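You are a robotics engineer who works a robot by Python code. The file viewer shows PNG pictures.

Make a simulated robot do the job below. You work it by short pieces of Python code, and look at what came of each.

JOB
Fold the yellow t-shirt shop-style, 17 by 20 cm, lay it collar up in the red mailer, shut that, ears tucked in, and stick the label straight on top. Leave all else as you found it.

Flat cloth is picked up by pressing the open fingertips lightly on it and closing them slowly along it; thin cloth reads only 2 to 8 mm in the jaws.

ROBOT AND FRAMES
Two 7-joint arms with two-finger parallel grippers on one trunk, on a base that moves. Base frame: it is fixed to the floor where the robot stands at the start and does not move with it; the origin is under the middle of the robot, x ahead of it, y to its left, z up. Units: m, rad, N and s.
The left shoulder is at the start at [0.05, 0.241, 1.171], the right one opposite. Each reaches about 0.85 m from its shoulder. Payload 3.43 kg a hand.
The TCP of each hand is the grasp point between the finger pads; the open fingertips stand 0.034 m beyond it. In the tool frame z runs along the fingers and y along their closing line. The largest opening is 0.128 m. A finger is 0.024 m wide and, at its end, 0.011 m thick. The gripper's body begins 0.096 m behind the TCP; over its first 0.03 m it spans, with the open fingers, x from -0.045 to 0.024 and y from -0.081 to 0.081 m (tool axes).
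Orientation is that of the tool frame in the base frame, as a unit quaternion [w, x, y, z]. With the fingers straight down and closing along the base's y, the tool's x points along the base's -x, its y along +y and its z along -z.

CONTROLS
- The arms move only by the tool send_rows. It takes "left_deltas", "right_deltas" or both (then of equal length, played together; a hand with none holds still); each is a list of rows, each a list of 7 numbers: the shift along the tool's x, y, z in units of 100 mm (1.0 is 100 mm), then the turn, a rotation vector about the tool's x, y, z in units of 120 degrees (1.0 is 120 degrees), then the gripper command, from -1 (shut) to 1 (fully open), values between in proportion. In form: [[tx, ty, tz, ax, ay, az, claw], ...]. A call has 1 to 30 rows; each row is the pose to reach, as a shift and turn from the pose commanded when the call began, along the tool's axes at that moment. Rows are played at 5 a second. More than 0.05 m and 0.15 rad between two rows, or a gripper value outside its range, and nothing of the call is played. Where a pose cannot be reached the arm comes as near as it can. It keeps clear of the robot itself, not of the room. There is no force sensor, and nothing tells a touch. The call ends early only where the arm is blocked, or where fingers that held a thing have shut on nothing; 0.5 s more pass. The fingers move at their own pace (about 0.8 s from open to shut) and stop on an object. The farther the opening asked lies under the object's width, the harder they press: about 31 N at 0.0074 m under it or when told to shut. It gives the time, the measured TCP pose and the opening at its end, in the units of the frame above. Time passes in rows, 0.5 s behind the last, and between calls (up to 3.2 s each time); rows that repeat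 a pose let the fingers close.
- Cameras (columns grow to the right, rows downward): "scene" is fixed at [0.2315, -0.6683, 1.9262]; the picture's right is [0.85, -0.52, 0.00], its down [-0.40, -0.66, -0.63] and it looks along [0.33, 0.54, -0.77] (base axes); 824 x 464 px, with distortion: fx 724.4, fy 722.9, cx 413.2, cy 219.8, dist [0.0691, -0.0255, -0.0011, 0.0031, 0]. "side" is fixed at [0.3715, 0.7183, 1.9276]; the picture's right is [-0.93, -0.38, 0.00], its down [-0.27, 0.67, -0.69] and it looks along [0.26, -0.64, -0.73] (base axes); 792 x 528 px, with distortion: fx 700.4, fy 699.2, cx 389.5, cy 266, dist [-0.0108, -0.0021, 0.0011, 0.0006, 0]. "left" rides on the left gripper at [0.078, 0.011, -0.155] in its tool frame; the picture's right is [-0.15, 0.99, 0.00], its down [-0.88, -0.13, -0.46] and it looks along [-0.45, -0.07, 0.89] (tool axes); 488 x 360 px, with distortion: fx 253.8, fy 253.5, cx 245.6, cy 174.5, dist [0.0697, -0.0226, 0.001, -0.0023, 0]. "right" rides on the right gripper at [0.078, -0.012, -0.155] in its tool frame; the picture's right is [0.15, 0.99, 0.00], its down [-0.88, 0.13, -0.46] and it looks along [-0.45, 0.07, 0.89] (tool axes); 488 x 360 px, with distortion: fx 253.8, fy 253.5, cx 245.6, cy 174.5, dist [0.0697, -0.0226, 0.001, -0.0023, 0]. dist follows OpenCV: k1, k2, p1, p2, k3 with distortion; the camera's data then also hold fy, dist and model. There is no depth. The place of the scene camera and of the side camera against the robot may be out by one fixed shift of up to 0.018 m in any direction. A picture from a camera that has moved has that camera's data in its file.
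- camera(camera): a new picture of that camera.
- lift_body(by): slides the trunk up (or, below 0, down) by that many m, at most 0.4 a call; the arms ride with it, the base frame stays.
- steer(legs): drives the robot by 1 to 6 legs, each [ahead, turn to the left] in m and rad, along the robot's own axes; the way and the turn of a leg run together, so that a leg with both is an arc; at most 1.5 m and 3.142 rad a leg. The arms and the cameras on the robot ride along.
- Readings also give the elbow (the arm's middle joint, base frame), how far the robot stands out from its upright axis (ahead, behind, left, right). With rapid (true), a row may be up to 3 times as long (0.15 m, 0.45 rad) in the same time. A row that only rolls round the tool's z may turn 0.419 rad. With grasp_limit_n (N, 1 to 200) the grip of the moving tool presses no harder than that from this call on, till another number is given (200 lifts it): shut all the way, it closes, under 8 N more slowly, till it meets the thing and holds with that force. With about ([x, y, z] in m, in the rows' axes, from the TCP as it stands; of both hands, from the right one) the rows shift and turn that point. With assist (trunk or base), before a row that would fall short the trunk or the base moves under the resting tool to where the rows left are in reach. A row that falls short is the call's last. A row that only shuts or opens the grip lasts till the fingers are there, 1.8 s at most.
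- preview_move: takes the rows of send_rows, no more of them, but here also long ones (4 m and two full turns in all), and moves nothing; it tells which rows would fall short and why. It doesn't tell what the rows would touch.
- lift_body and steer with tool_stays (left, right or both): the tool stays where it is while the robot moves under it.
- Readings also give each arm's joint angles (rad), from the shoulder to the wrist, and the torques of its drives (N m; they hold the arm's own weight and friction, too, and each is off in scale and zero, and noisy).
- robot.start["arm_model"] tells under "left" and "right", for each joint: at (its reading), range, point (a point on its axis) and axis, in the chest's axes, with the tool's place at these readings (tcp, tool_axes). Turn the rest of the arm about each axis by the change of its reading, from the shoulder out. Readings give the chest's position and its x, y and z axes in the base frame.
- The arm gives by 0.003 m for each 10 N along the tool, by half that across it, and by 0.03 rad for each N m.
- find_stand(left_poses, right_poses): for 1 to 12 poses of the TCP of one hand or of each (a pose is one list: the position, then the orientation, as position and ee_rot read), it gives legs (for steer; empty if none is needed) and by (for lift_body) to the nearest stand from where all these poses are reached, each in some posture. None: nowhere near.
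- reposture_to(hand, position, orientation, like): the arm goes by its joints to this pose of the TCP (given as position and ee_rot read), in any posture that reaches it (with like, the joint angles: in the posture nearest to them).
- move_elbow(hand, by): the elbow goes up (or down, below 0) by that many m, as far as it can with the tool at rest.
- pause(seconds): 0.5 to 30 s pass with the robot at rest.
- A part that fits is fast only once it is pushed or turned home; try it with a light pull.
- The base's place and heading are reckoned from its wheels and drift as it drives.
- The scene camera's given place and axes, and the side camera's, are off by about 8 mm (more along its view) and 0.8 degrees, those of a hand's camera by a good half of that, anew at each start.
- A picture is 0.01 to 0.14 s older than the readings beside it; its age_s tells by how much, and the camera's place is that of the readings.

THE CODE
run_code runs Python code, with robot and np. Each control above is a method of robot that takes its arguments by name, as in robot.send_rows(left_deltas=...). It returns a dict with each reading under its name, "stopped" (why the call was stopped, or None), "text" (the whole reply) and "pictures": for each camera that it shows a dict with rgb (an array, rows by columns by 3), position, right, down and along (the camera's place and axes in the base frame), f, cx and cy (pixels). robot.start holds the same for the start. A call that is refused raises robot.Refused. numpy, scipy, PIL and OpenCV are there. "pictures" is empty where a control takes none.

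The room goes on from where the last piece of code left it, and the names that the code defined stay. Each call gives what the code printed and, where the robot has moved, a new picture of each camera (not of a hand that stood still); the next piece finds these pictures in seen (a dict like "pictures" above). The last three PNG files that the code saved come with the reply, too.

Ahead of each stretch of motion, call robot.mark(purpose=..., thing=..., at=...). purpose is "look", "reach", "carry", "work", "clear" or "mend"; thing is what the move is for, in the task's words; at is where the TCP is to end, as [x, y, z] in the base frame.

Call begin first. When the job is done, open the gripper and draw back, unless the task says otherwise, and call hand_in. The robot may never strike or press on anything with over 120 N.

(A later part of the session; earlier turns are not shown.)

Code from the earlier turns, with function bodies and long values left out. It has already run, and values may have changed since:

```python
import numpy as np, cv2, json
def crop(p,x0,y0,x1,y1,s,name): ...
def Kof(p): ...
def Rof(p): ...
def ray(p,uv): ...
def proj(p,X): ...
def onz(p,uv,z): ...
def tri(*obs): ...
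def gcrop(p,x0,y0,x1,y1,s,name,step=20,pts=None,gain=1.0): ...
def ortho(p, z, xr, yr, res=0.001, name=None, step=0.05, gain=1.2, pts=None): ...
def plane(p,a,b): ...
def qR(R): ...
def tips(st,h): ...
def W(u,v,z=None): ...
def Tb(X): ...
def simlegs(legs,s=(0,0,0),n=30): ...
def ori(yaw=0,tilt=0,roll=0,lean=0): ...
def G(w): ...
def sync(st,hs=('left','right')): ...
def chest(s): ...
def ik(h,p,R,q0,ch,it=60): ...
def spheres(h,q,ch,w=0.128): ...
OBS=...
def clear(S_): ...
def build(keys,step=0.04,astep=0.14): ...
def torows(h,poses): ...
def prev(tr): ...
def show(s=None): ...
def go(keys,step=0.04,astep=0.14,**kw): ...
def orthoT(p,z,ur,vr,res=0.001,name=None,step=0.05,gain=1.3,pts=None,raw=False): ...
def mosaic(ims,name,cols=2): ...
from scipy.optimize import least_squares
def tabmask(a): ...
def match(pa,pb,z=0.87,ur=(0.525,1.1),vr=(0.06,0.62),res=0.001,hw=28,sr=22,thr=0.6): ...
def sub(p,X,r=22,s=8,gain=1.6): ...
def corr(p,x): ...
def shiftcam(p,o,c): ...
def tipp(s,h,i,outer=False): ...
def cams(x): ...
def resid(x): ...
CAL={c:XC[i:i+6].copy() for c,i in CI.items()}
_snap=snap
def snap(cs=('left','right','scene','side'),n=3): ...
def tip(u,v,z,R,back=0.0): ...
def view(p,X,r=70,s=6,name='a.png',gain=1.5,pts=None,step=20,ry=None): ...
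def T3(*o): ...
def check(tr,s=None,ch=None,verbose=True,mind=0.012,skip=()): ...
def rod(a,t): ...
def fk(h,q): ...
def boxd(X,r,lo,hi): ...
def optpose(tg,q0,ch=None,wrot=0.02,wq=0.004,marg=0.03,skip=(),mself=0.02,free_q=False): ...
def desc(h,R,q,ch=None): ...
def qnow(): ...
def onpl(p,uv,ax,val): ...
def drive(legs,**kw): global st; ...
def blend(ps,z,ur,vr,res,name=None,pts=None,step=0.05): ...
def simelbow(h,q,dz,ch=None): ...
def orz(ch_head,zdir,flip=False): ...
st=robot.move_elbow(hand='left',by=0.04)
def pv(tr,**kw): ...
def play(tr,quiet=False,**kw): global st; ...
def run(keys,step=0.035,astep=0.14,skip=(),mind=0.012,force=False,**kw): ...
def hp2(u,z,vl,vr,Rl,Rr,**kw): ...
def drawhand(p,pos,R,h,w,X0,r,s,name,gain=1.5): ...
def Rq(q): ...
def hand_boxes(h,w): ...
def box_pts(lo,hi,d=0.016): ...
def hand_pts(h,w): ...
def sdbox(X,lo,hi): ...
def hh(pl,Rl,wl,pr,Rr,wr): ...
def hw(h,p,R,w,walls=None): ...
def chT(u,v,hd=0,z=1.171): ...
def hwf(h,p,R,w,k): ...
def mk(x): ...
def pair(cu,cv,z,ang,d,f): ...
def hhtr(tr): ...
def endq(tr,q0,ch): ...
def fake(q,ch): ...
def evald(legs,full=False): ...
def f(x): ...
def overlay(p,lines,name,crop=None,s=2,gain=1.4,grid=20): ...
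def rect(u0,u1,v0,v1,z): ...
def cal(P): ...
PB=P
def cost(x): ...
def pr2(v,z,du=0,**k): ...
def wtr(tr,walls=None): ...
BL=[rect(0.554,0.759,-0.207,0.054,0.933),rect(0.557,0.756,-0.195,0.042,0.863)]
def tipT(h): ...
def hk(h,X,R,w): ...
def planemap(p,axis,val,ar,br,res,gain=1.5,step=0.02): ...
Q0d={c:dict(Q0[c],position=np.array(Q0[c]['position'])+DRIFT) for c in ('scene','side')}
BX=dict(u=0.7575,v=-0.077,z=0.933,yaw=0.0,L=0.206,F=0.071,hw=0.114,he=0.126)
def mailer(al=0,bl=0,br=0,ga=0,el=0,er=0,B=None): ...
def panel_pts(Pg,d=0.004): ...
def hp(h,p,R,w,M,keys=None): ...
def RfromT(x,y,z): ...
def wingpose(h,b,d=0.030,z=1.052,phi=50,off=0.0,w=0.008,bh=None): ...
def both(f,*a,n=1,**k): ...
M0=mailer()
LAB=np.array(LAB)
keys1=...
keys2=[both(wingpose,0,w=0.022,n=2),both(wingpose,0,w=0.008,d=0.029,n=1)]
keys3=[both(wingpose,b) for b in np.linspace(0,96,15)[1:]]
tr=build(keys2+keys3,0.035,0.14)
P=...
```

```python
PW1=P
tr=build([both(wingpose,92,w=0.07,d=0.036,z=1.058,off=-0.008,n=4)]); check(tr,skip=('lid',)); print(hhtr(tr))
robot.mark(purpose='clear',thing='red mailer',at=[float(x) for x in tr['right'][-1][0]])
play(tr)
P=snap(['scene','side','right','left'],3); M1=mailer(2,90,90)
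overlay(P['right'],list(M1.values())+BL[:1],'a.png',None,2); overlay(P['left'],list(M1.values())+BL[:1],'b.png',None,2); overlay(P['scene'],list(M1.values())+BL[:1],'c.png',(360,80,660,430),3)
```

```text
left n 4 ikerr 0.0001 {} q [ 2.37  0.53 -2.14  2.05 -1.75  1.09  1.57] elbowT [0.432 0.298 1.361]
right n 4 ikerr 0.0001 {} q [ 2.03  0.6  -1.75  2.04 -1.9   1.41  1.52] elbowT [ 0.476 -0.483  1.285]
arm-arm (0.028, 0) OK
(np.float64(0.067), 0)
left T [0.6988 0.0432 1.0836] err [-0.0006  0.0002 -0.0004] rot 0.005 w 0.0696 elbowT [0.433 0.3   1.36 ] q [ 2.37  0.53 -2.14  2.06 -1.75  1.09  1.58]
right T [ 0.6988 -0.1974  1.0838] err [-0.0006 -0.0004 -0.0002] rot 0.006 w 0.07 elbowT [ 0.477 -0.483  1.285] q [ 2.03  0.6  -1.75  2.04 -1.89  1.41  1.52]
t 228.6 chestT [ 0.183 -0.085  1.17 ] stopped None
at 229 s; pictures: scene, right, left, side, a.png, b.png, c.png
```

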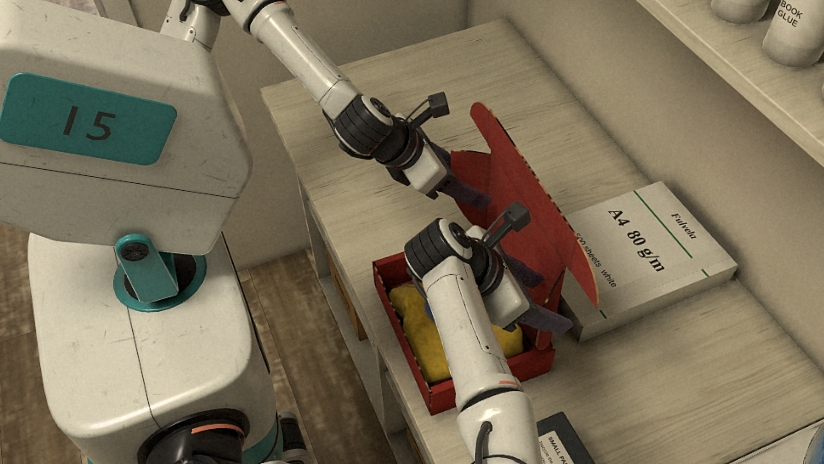

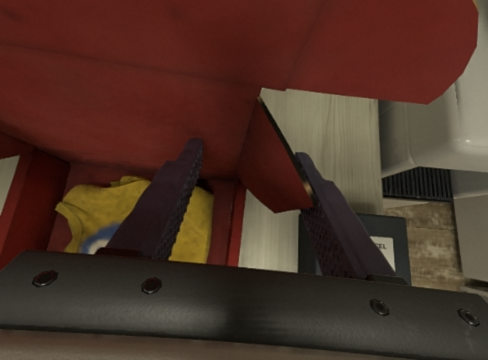

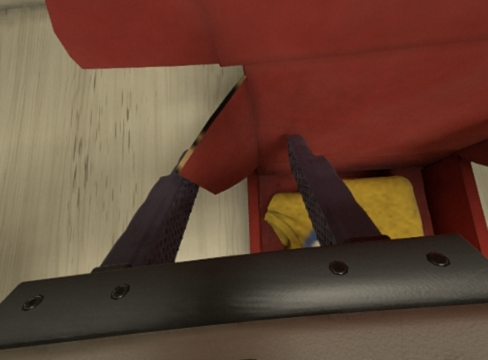

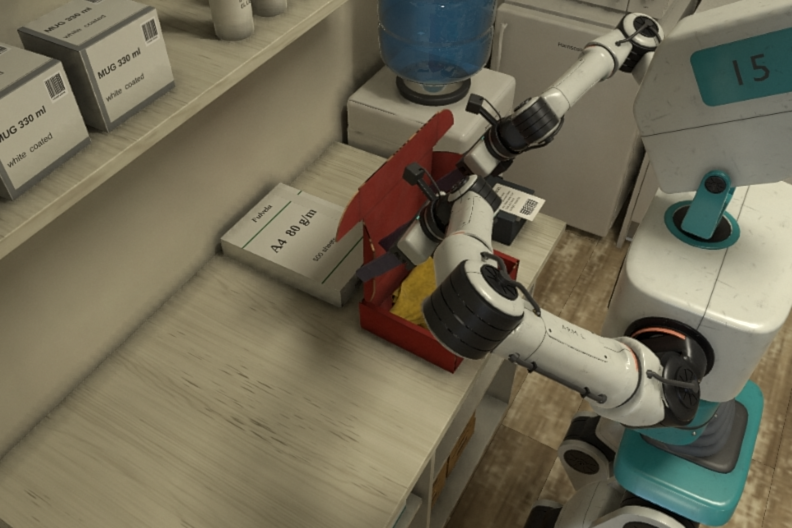

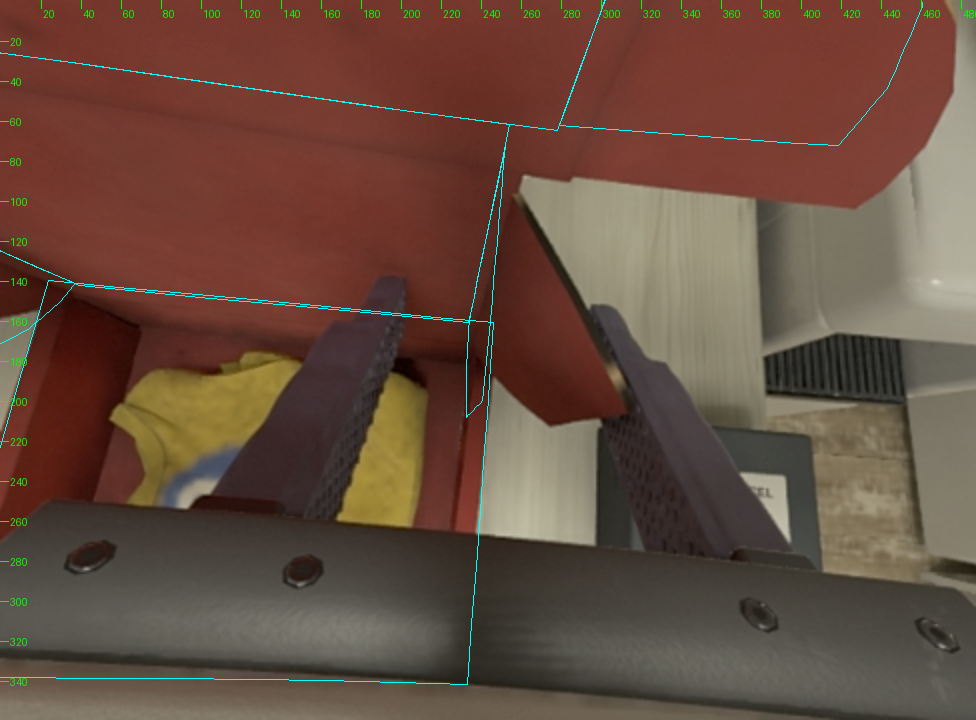

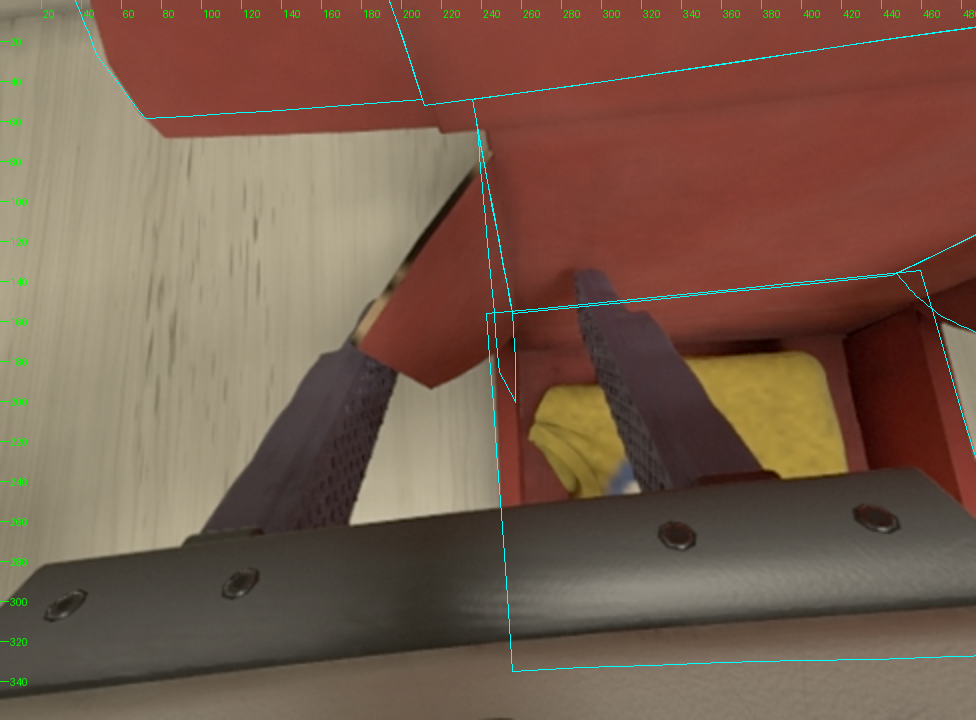

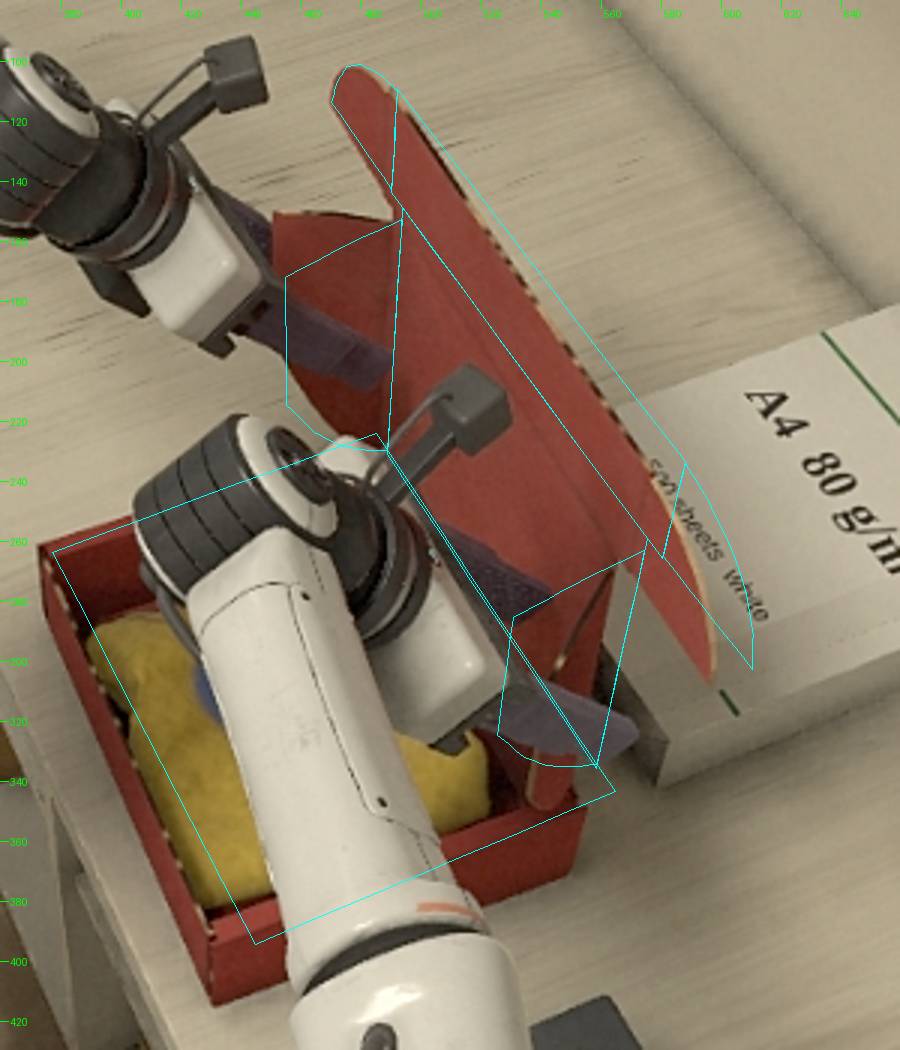

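```python
P=snap(['scene','side','right','left'],5); PW2=P
gcrop(P['scene'],360,230,580,430,5,'a.png',gain=1.6,step=10); gcrop(P['side'],320,200,530,390,5,'b.png',gain=1.6,step=10); gcrop(P['scene'],440,90,620,330,4,'c.png',gain=1.6,step=10)
```

```text
at 229 s; pictures: a.png, b.png, c.png
```

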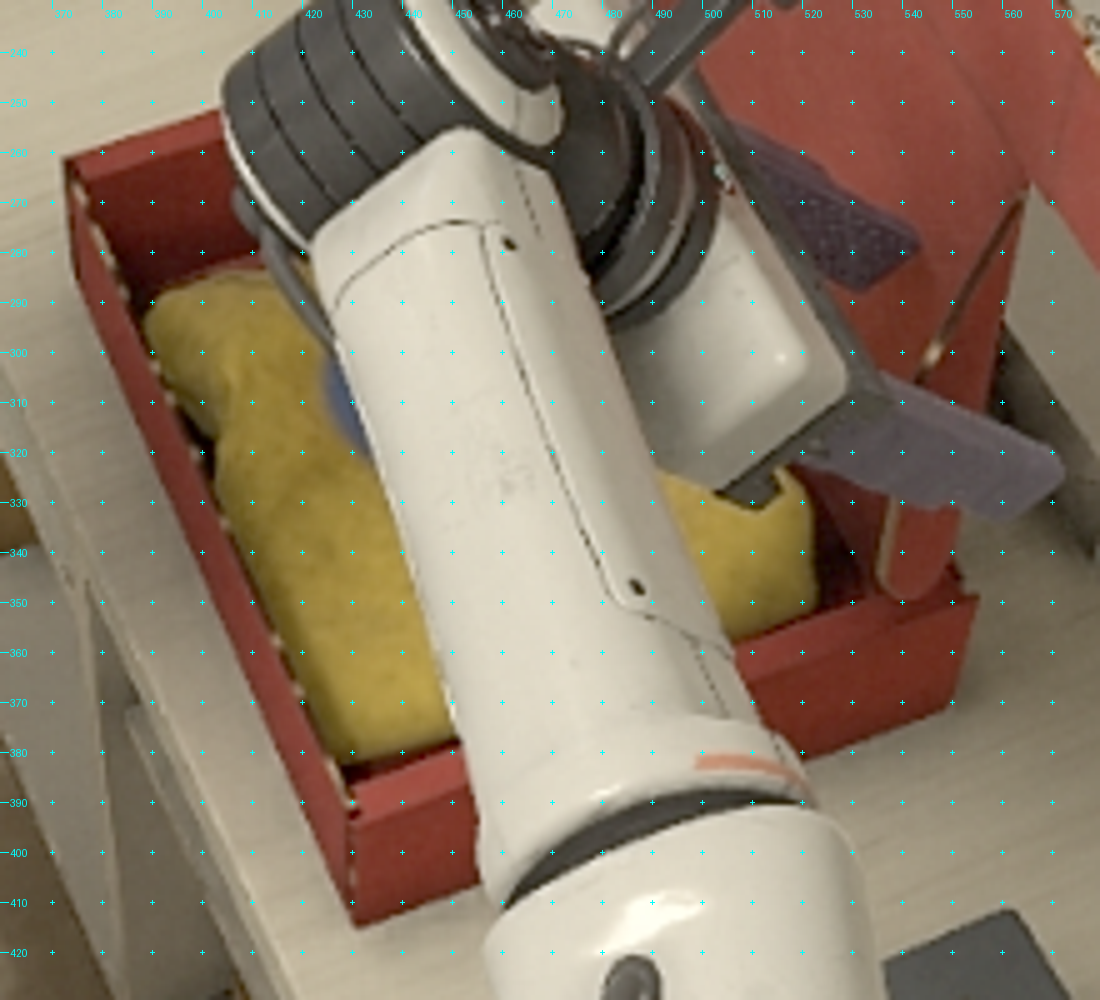

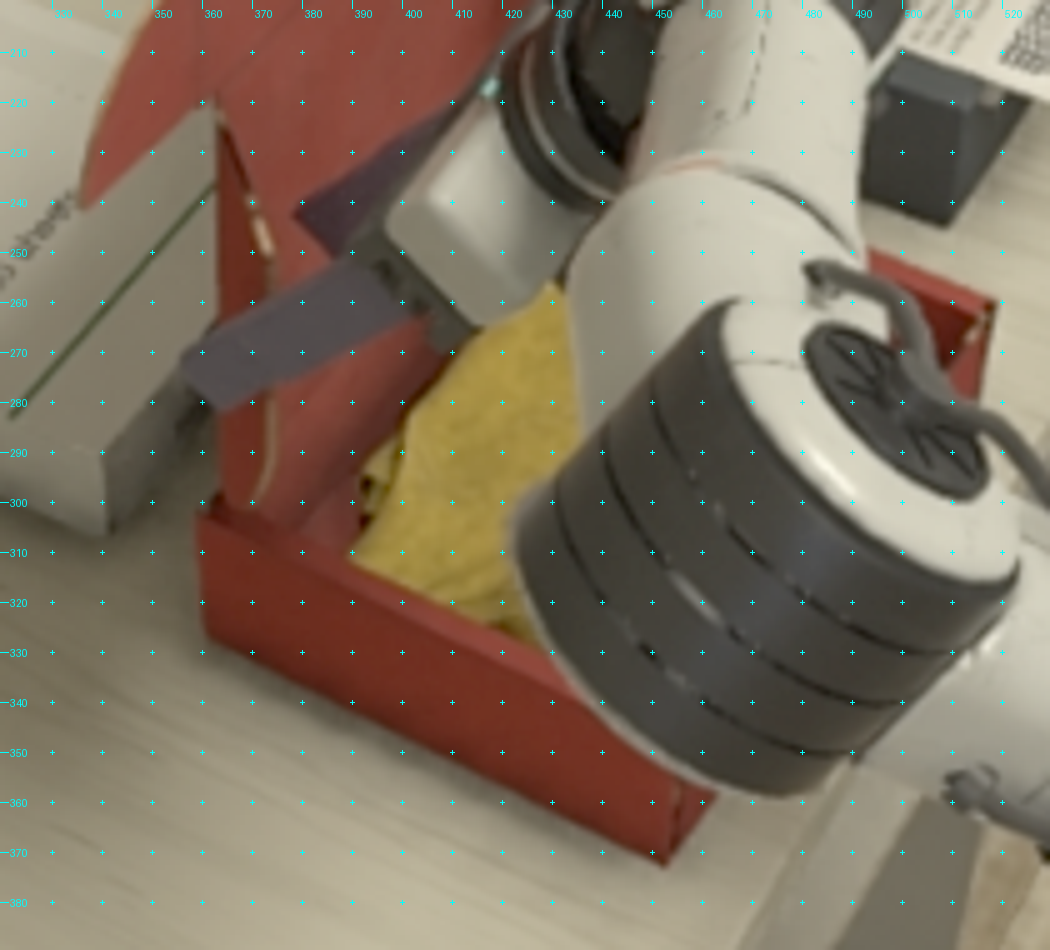

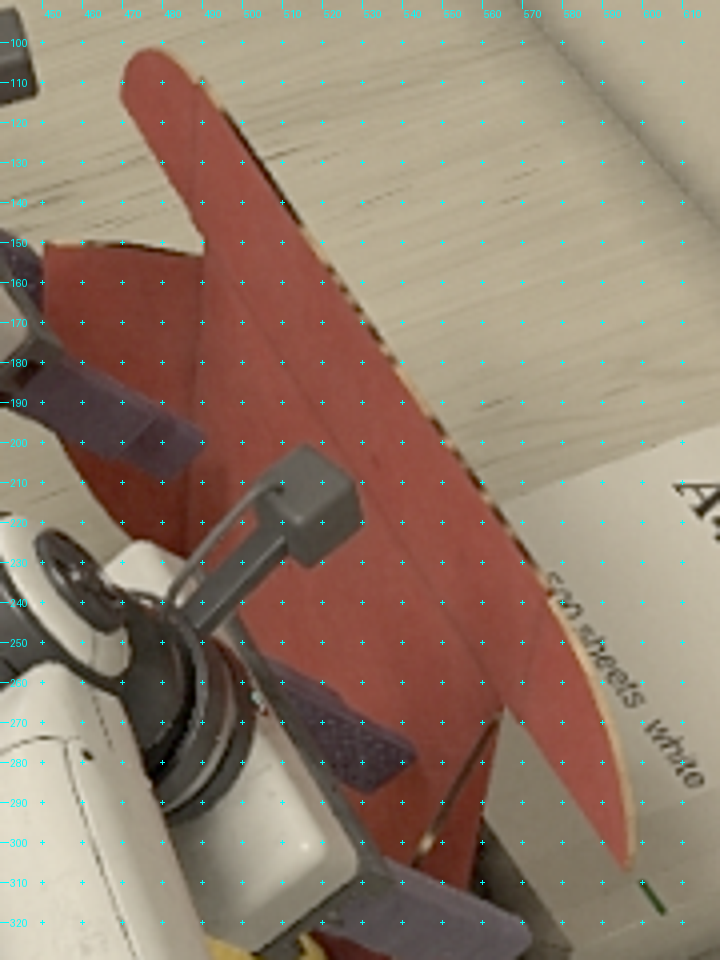

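```python
BODY=dict(f=-0.2025,b=0.002,h=0.1305,z0=0.860,z1=0.933)
def body(B=None):
    B=B or BX; c,s_=np.cos(B['yaw']),np.sin(B['yaw']); U=np.array([c,s_,0]);V=np.array([-s_,c,0]); O=np.array([B['u'],B['v'],0])
    return {a+b+t:O+U*BODY[k]+V*sg*BODY['h']+[0,0,BODY[zz]] for a,k in (('F','f'),('B','b')) for b,sg in (('L',1),('R',-1)) for t,zz in (('t','z1'),('b','z0'))}
def bodylines(B=None):
    b=body(B); return [[b[k] for k in ('FLt','FRt','BRt','BLt','FLt')],[b[k] for k in ('BLb','FLb','FRb','BRb')]]+[[b[k+'t'],b[k+'b']] for k in ('FL','FR','BL','BR')]
ANG=dict(al=2,bl=55,br=55,ga=0,el=0,er=0)
def named(B,A):
    M=mailer(B=B,**A); o=body(B)
    for k in 'lr': o['et'+k]=M['e'+k][1]; o['er'+k]=M['e'+k][0]; o['wc'+k]=M['w'+k][5]; o['wm'+k]=M['w'+k][4]; o['wr'+k]=M['w'+k][7]
    o['fl']=M['flap'][1]; o['fr']=M['flap'][2]; o['hl']=M['flap'][0]; o['hr']=M['flap'][3]
    return o
def fitbox(obs,free=('u','v','yaw','al','bl','br'),upd=True):
    def unp(x):
        B=dict(BX);A=dict(ANG)
        for k,v in zip(free,x):
            if k in B: B[k]=v
            else: A[k]=v*100
        return B,A
    def f(x):
        N=named(*unp(x)); r=[]
        for p,k,uv in obs:
            X=W(*N[k]); r+=list((proj(p,X)-uv)*np.linalg.norm(X-p['position'])/p['f']*1000)
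        return np.array(r)
    s=least_squares(f,[BX[k] if k in BX else ANG[k]/100 for k in free],loss='soft_l1'); B,A=unp(s.x)
    print({k:round(float(v),4) for k,v in B.items() if k in free},{k:round(float(v),1) for k,v in A.items()}); print([(o[1],r.round(1).tolist()) for o,r in zip(obs,s.fun.reshape(-1,2))])
    if upd: BX.update(B); ANG.update(A)
    return B,A
def showbox(P,cams=('right','left','scene'),names='abc'):
    L=list(mailer(**ANG).values())+bodylines()
    for c,n in zip(cams,names):
        if c=='scene': overlay(P[c],L,n+'.png',(320,80,640,450),3)
        elif c=='side': overlay(P[c],L,n+'.png',(310,90,590,410),3)
        else: overlay(P[c],L,n+'.png',None,2)
S_,D_=P['scene'],P['side']
obs=[(S_,'FLt',(372.3,261.2)),(S_,'FRb',(431,415)),(S_,'BRb',(549.3,370.5)),(S_,'BRt',(555.2,348.6)),(S_,'etl',(470,113.5)),(S_,'etr',(596.3,307)),(S_,'wcl',(450.8,150.7)),
 (D_,'FLb',(452.8,372.8)),(D_,'BLb',(360.5,326.5)),(D_,'FRt',(519,260)),(D_,'etl',(336,241.3)),(P['right'],'etr',(427,103)),(P['right'],'wcr',(310,194)),(P['left'],'etl',(82,68)),(P['left'],'wcl',(177,172))]
fitbox(obs); showbox(P)
```

```text
{'u': 0.7453, 'v': -0.0781, 'yaw': -0.0452} {'al': 1.0, 'bl': 53.3, 'br': 54.2, 'ga': 0.0, 'el': 0.0, 'er': 0.0}
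[('FLt', [0.2, 0.2]), ('FRb', [1.0, 0.7]), ('BRb', [-0.5, 0.6]), ('BRt', [-0.0, -0.2]), ('etl', [1.0, 0.7]), ('etr', [3.5, 0.9]), ('wcl', [-2.1, 1.7]), ('FLb', [0.3, 0.1]), ('BLb', [0.1, 0.3]), ('FRt', [-0.3, -2.5]), ('etl', [-2.2, 1.4]), ('etr', [-2.5, 1.3]), ('wcr', [0.7, 9.6]), ('etl', [-4.9, -6.4]), ('wcl', [-2.4, -0.1])]
at 229 s; pictures: a.png, b.png, c.png
```

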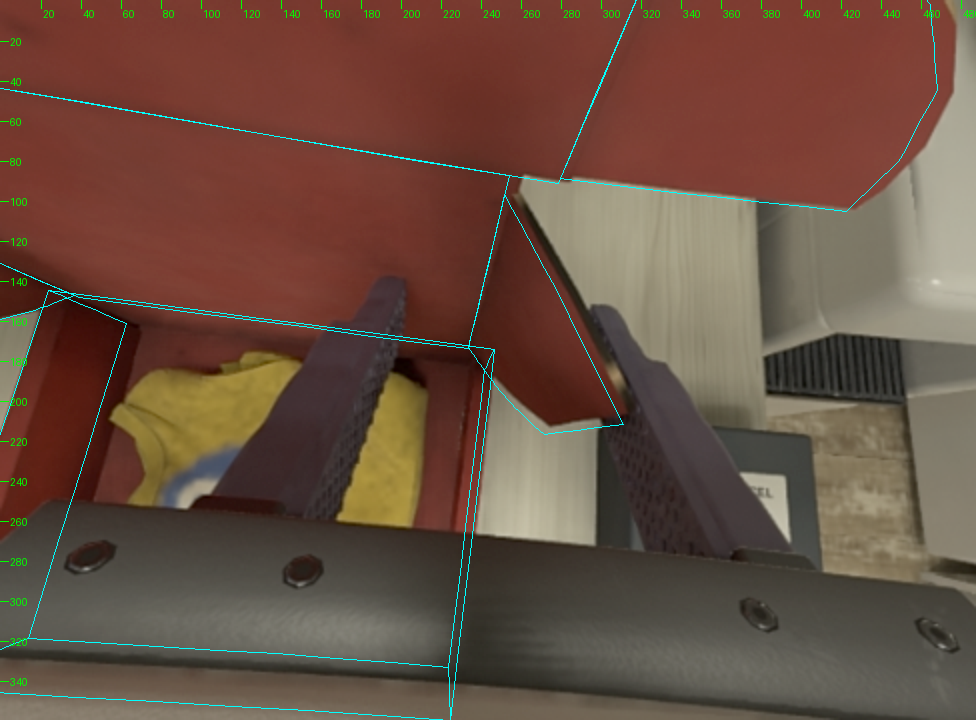

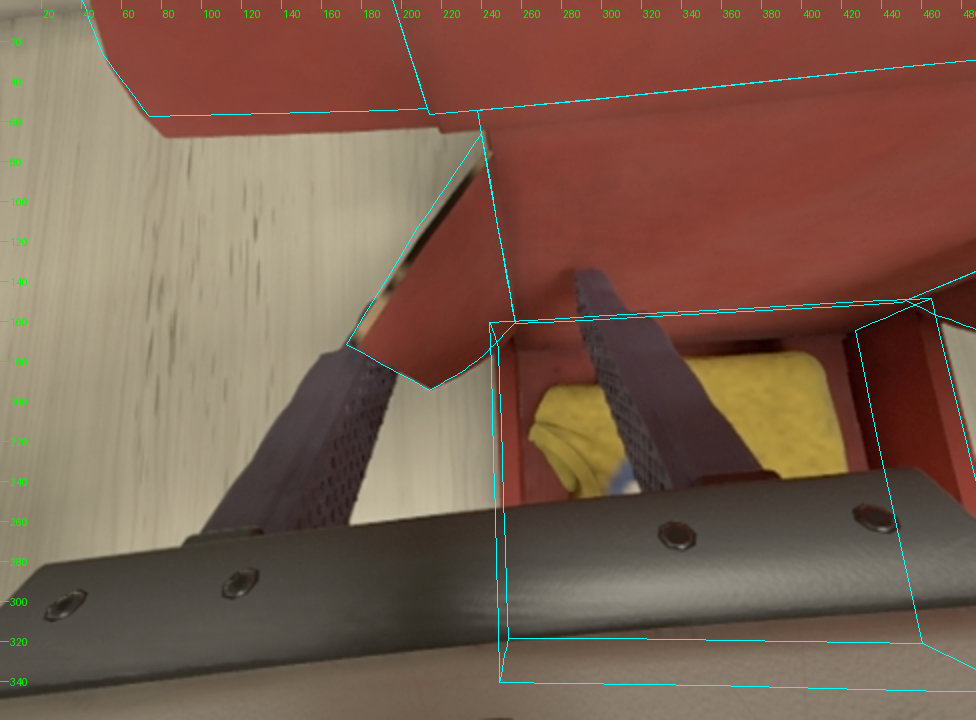

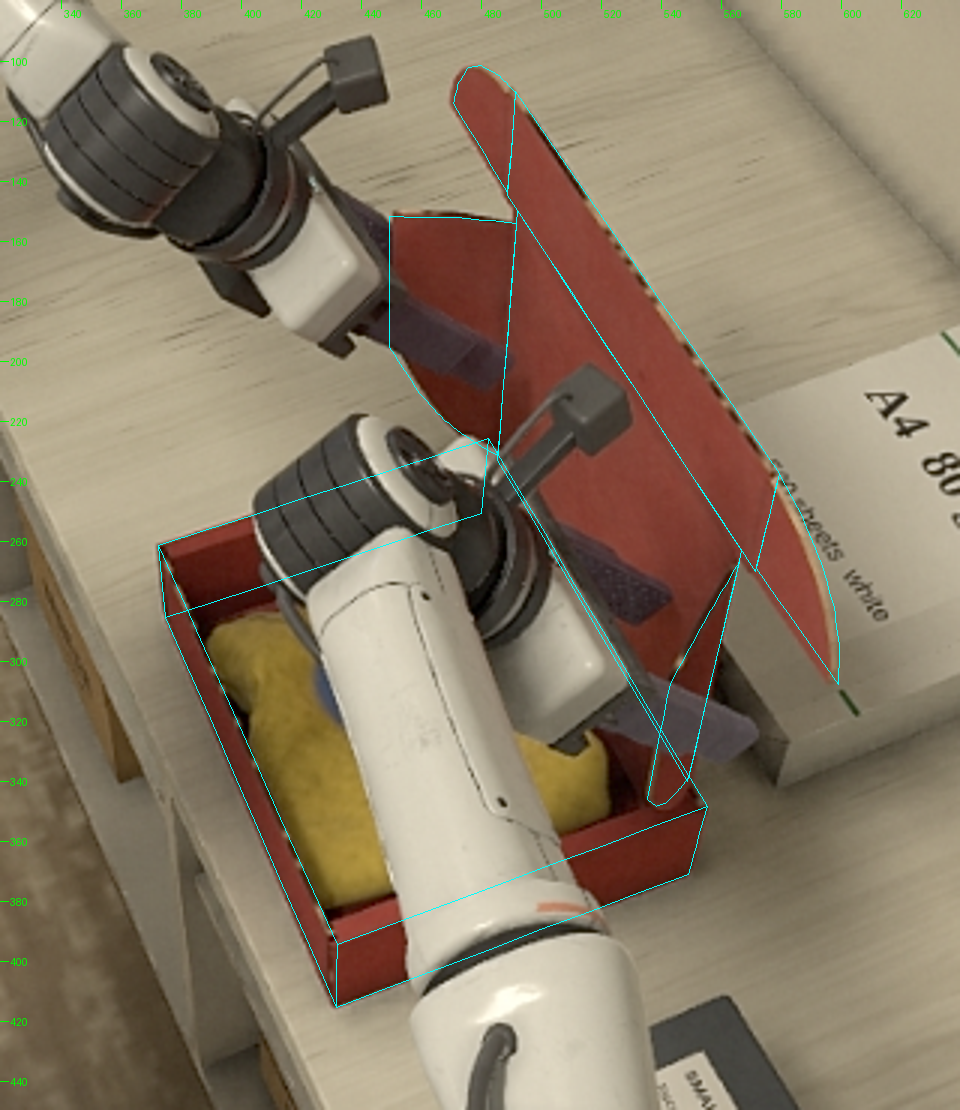

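```python
tr=build([{'left':(None,None,0.094),'right':(None,None,0.094),'n':2}])
play(tr,quiet=True)
P=snap(['scene','side','right','left'],5); showbox(P)
```

```text
at 230 s; pictures: scene, right, left, side, a.png, b.png, c.png
```

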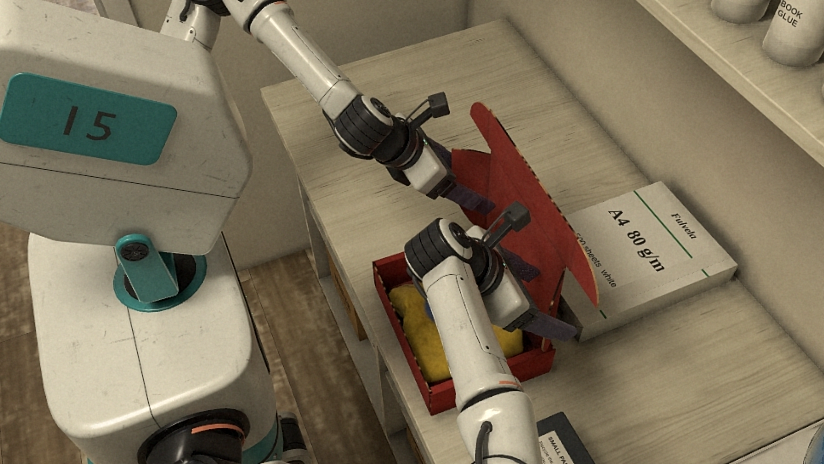

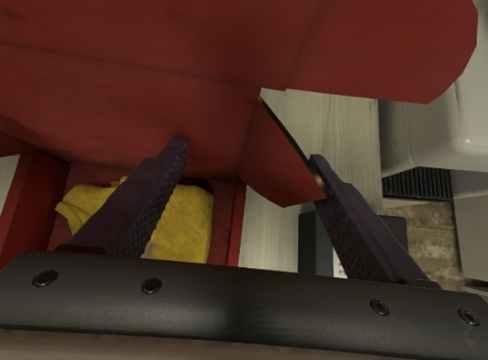

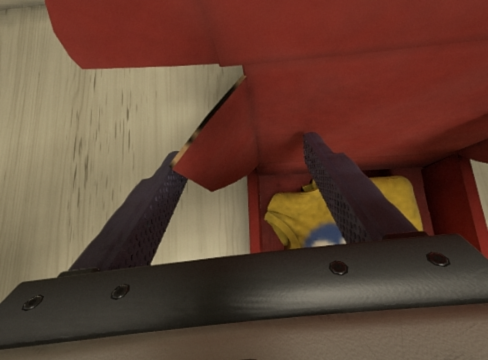

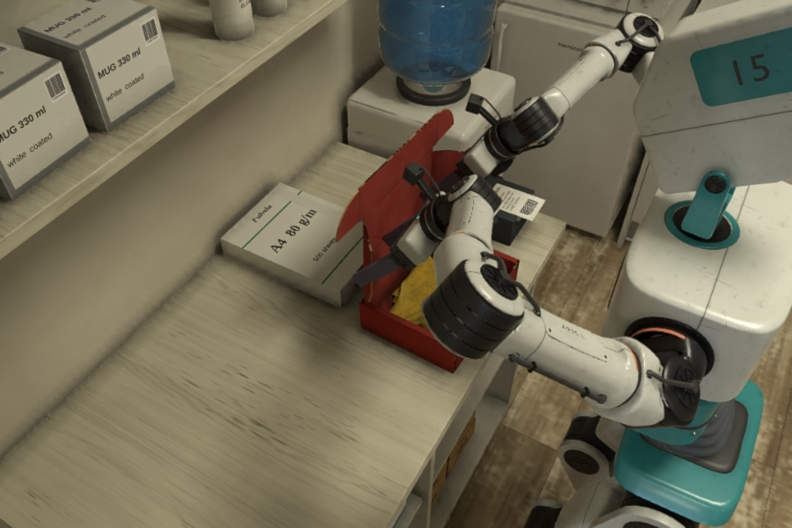

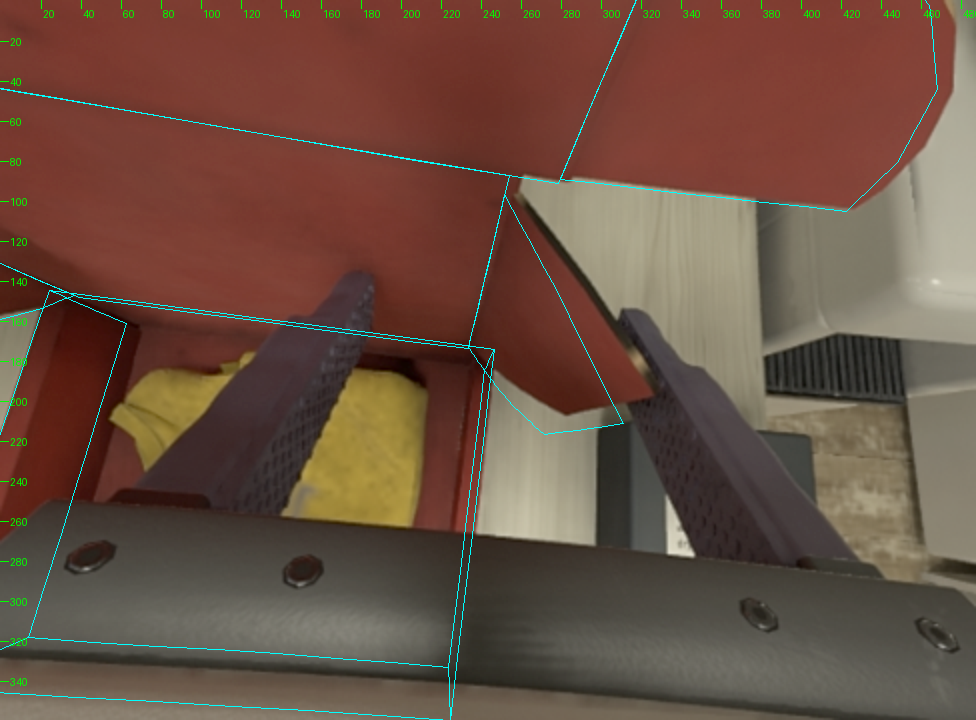

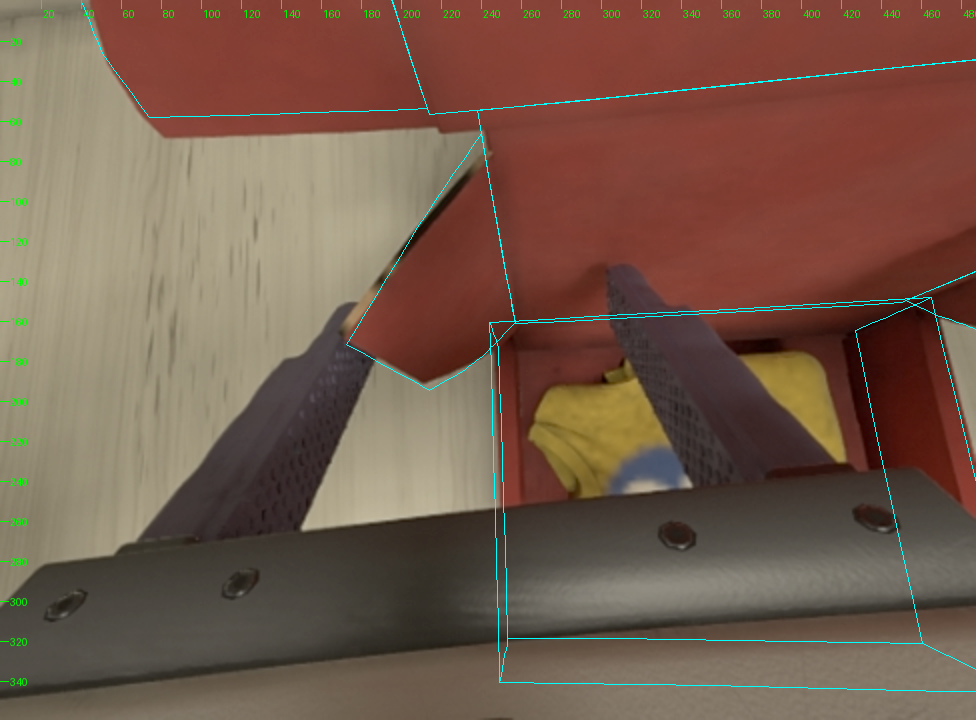

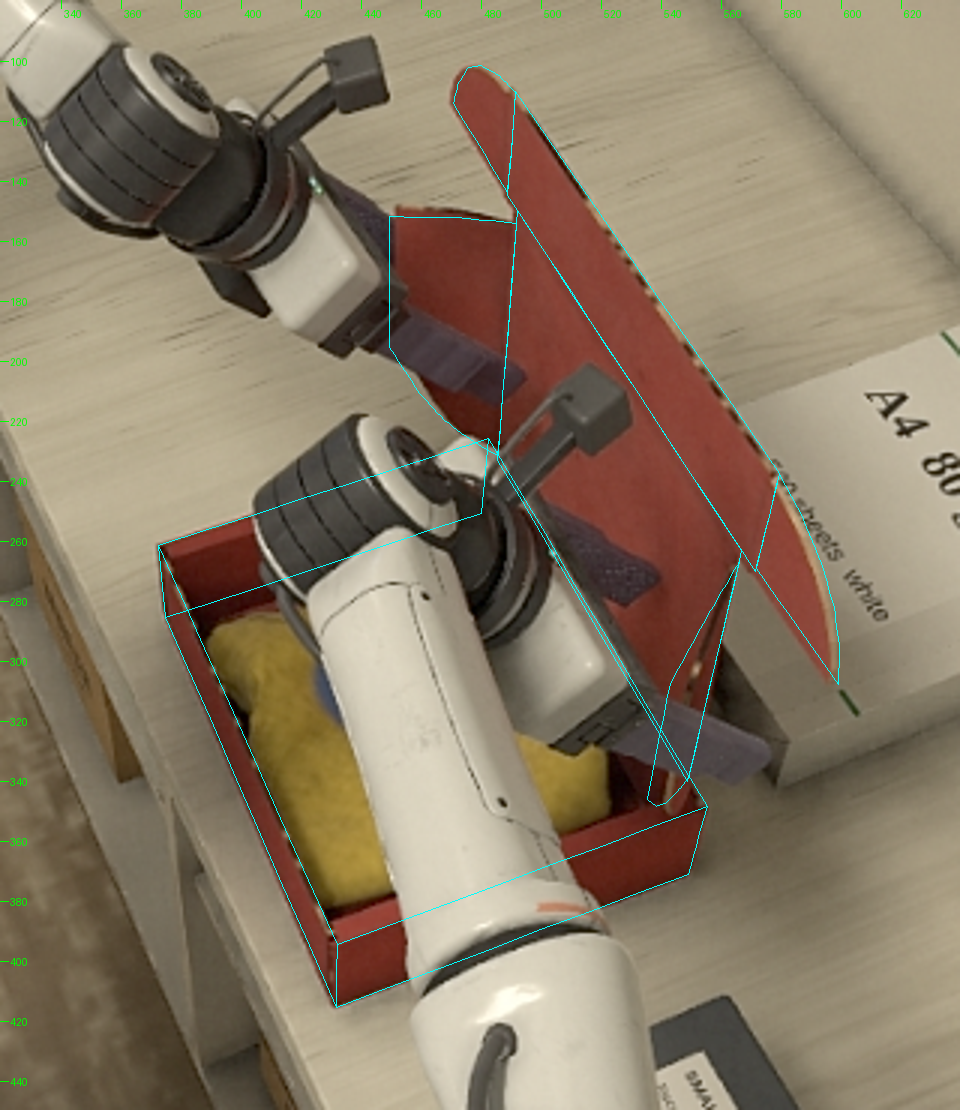

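```python
PW3=P
def fingerlines(h,s=None):
    s=s or st; p=np.array(s[h+'_position']);R=Rq(s[h+'_ee_rot']);w=s[h+'_grip_width']; L=[]
    for sg in (1,-1):
        for l in ([(.012,w/2,-.09),(.012,w/2,.034),(.012,w/2+.011,.034),(.012,w/2+.011,0.0)],[(.012,w/2,.034),(-.012,w/2,.034),(-.012,w/2,-.05)]):
            L.append([Tb(p+R.apply([a,sg*b,c])) for a,b,c in l])
    return L
overlay(P['right'],fingerlines('right'),'a.png',(90,110,420,300),4,gain=1.8,grid=10); overlay(P['left'],fingerlines('left'),'b.png',(70,100,400,290),4,gain=1.8,grid=10)
```

```text
at 230 s; pictures: a.png, b.png
```

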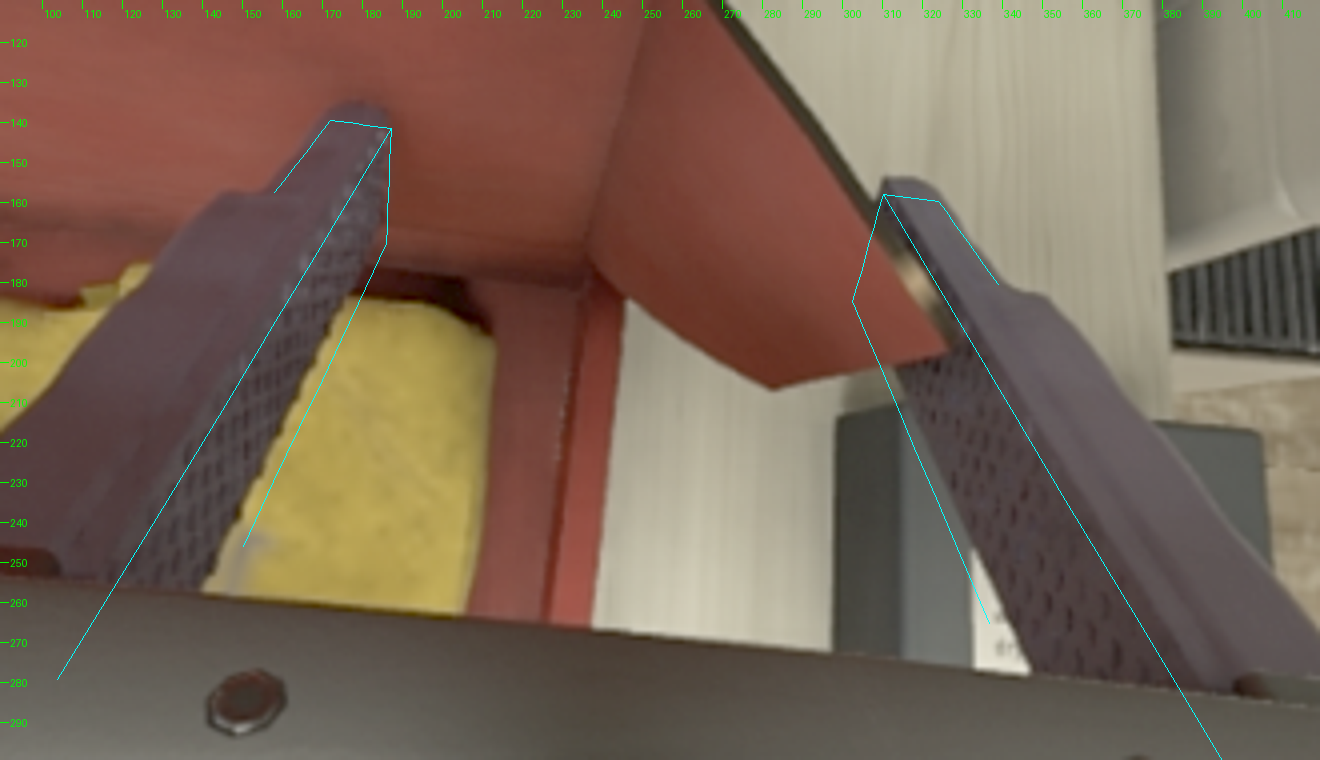

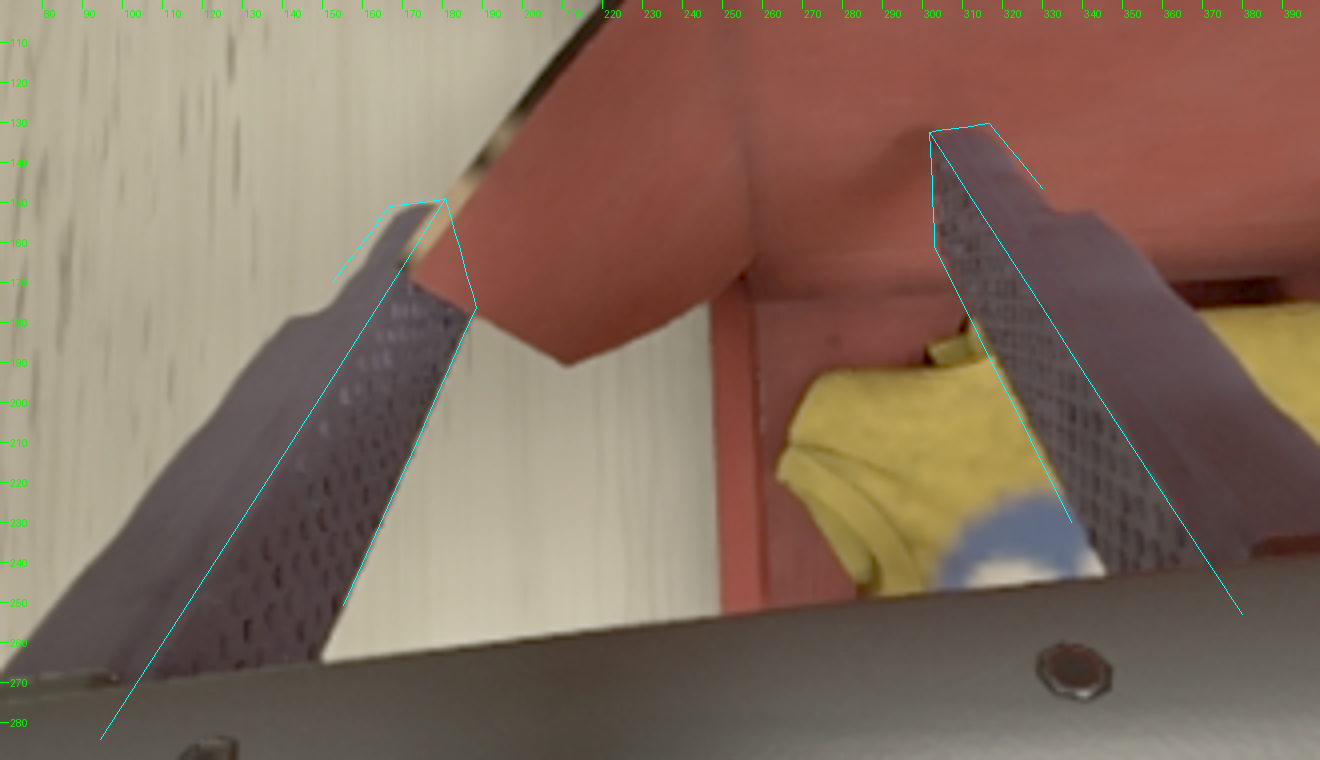

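```python
raw=_snap(['right','left'],6)
def edge_pts(p,rows,x0,x1):
    g=p['rgb'].astype(float).sum(2); o=[]
    for r in rows:
        a,b=int(x0(r)),int(x1(r)); d=np.abs(np.gradient(g[r,a:b])); i=d.argmax(); lo,hi=max(0,i-2),min(len(d),i+3); o.append((a+(d[lo:hi]*np.arange(lo,hi)).sum()/d[lo:hi].sum(),r))
    return np.array(o)
E={'right':[(-1,edge_pts(raw['right'],range(200,252,4),lambda r:170-0.52*(r-200)-8,lambda r:170-0.52*(r-200)+8)),(1,edge_pts(raw['right'],range(250,274,3),lambda r:334+0.47*(r-250)-6,lambda r:334+0.47*(r-250)+6))],
   'left':[(-1,edge_pts(raw['left'],range(195,258,4),lambda r:180-0.45*(r-195)-7,lambda r:180-0.45*(r-195)+7)),(1,edge_pts(raw['left'],range(198,220,3),lambda r:321+0.52*(r-198)-6,lambda r:321+0.52*(r-198)+6))]}
TIP={'right':[(-1,(187,136.6)),(1,(310.5,153.2))],'left':[(-1,(180.5,149.3)),(1,(302,132.5))]}
def fres(h,x):
    q=corr(raw[h],x); p=np.array(st[h+'_position']);R=Rq(st[h+'_ee_rot']);w=st[h+'_grip_width']; r=[]
    for sg,uv in TIP[h]: r+=list(proj(q,p+R.apply([.012,sg*w/2,.034]))-uv)
    for sg,pts in E[h]:
        L=proj(q,p+R.apply([[-.012,sg*w/2,z] for z in np.linspace(.034,-.085,30)])); d=np.interp(pts[:,1],L[:,1],L[:,0])-pts[:,0]; k=len(d)//2; r+=[np.median(d[:k]),np.median(d[k:])]
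    return np.array(r)
CAL0={k:v.copy() for k,v in CAL.items()}
for h in ('left','right'):
    print(h,fres(h,CAL[h]).round(1))
    s=least_squares(lambda x:np.r_[fres(h,x)/0.5,(x[:3]-CAL0[h][:3])/0.004,(x[3:]-CAL0[h][3:])/0.004],CAL0[h]); print(s.x.round(4),fres(h,s.x).round(1)); CAL[h]=s.x
```

```text
left [ 0.4 -0.1 -0.1  0.  -0.1 -0.2 -1.4 -1.7]
[ 0.0016 -0.0013  0.0057  0.0021  0.0015  0.0002] [ 0.1  0.   0.5 -0.3 -0.   0.  -0.2 -0.2]
right [ 0.3  5.  -0.2  4.8  4.2  4.7 -4.3 -4.4]
[-0.0019 -0.0021  0.0088  0.0042  0.0023  0.0071] [-0.3 -0.2  0.4 -0.2  0.2  0.1 -0.2 -0.1]
at 230 s; pictures: none, as the robot has not moved
```

```python
P=snap(['scene','side','right','left'],5); PW3=P
ANG.update(bl=48,br=45); L=list(mailer(**ANG).values())+bodylines()
overlay(P['right'],L,'a.png',(200,40,488,280),4,gain=1.7,grid=10); overlay(P['left'],L,'b.png',(30,20,318,260),4,gain=1.7,grid=10)
```

```text
at 230 s; pictures: a.png, b.png
```

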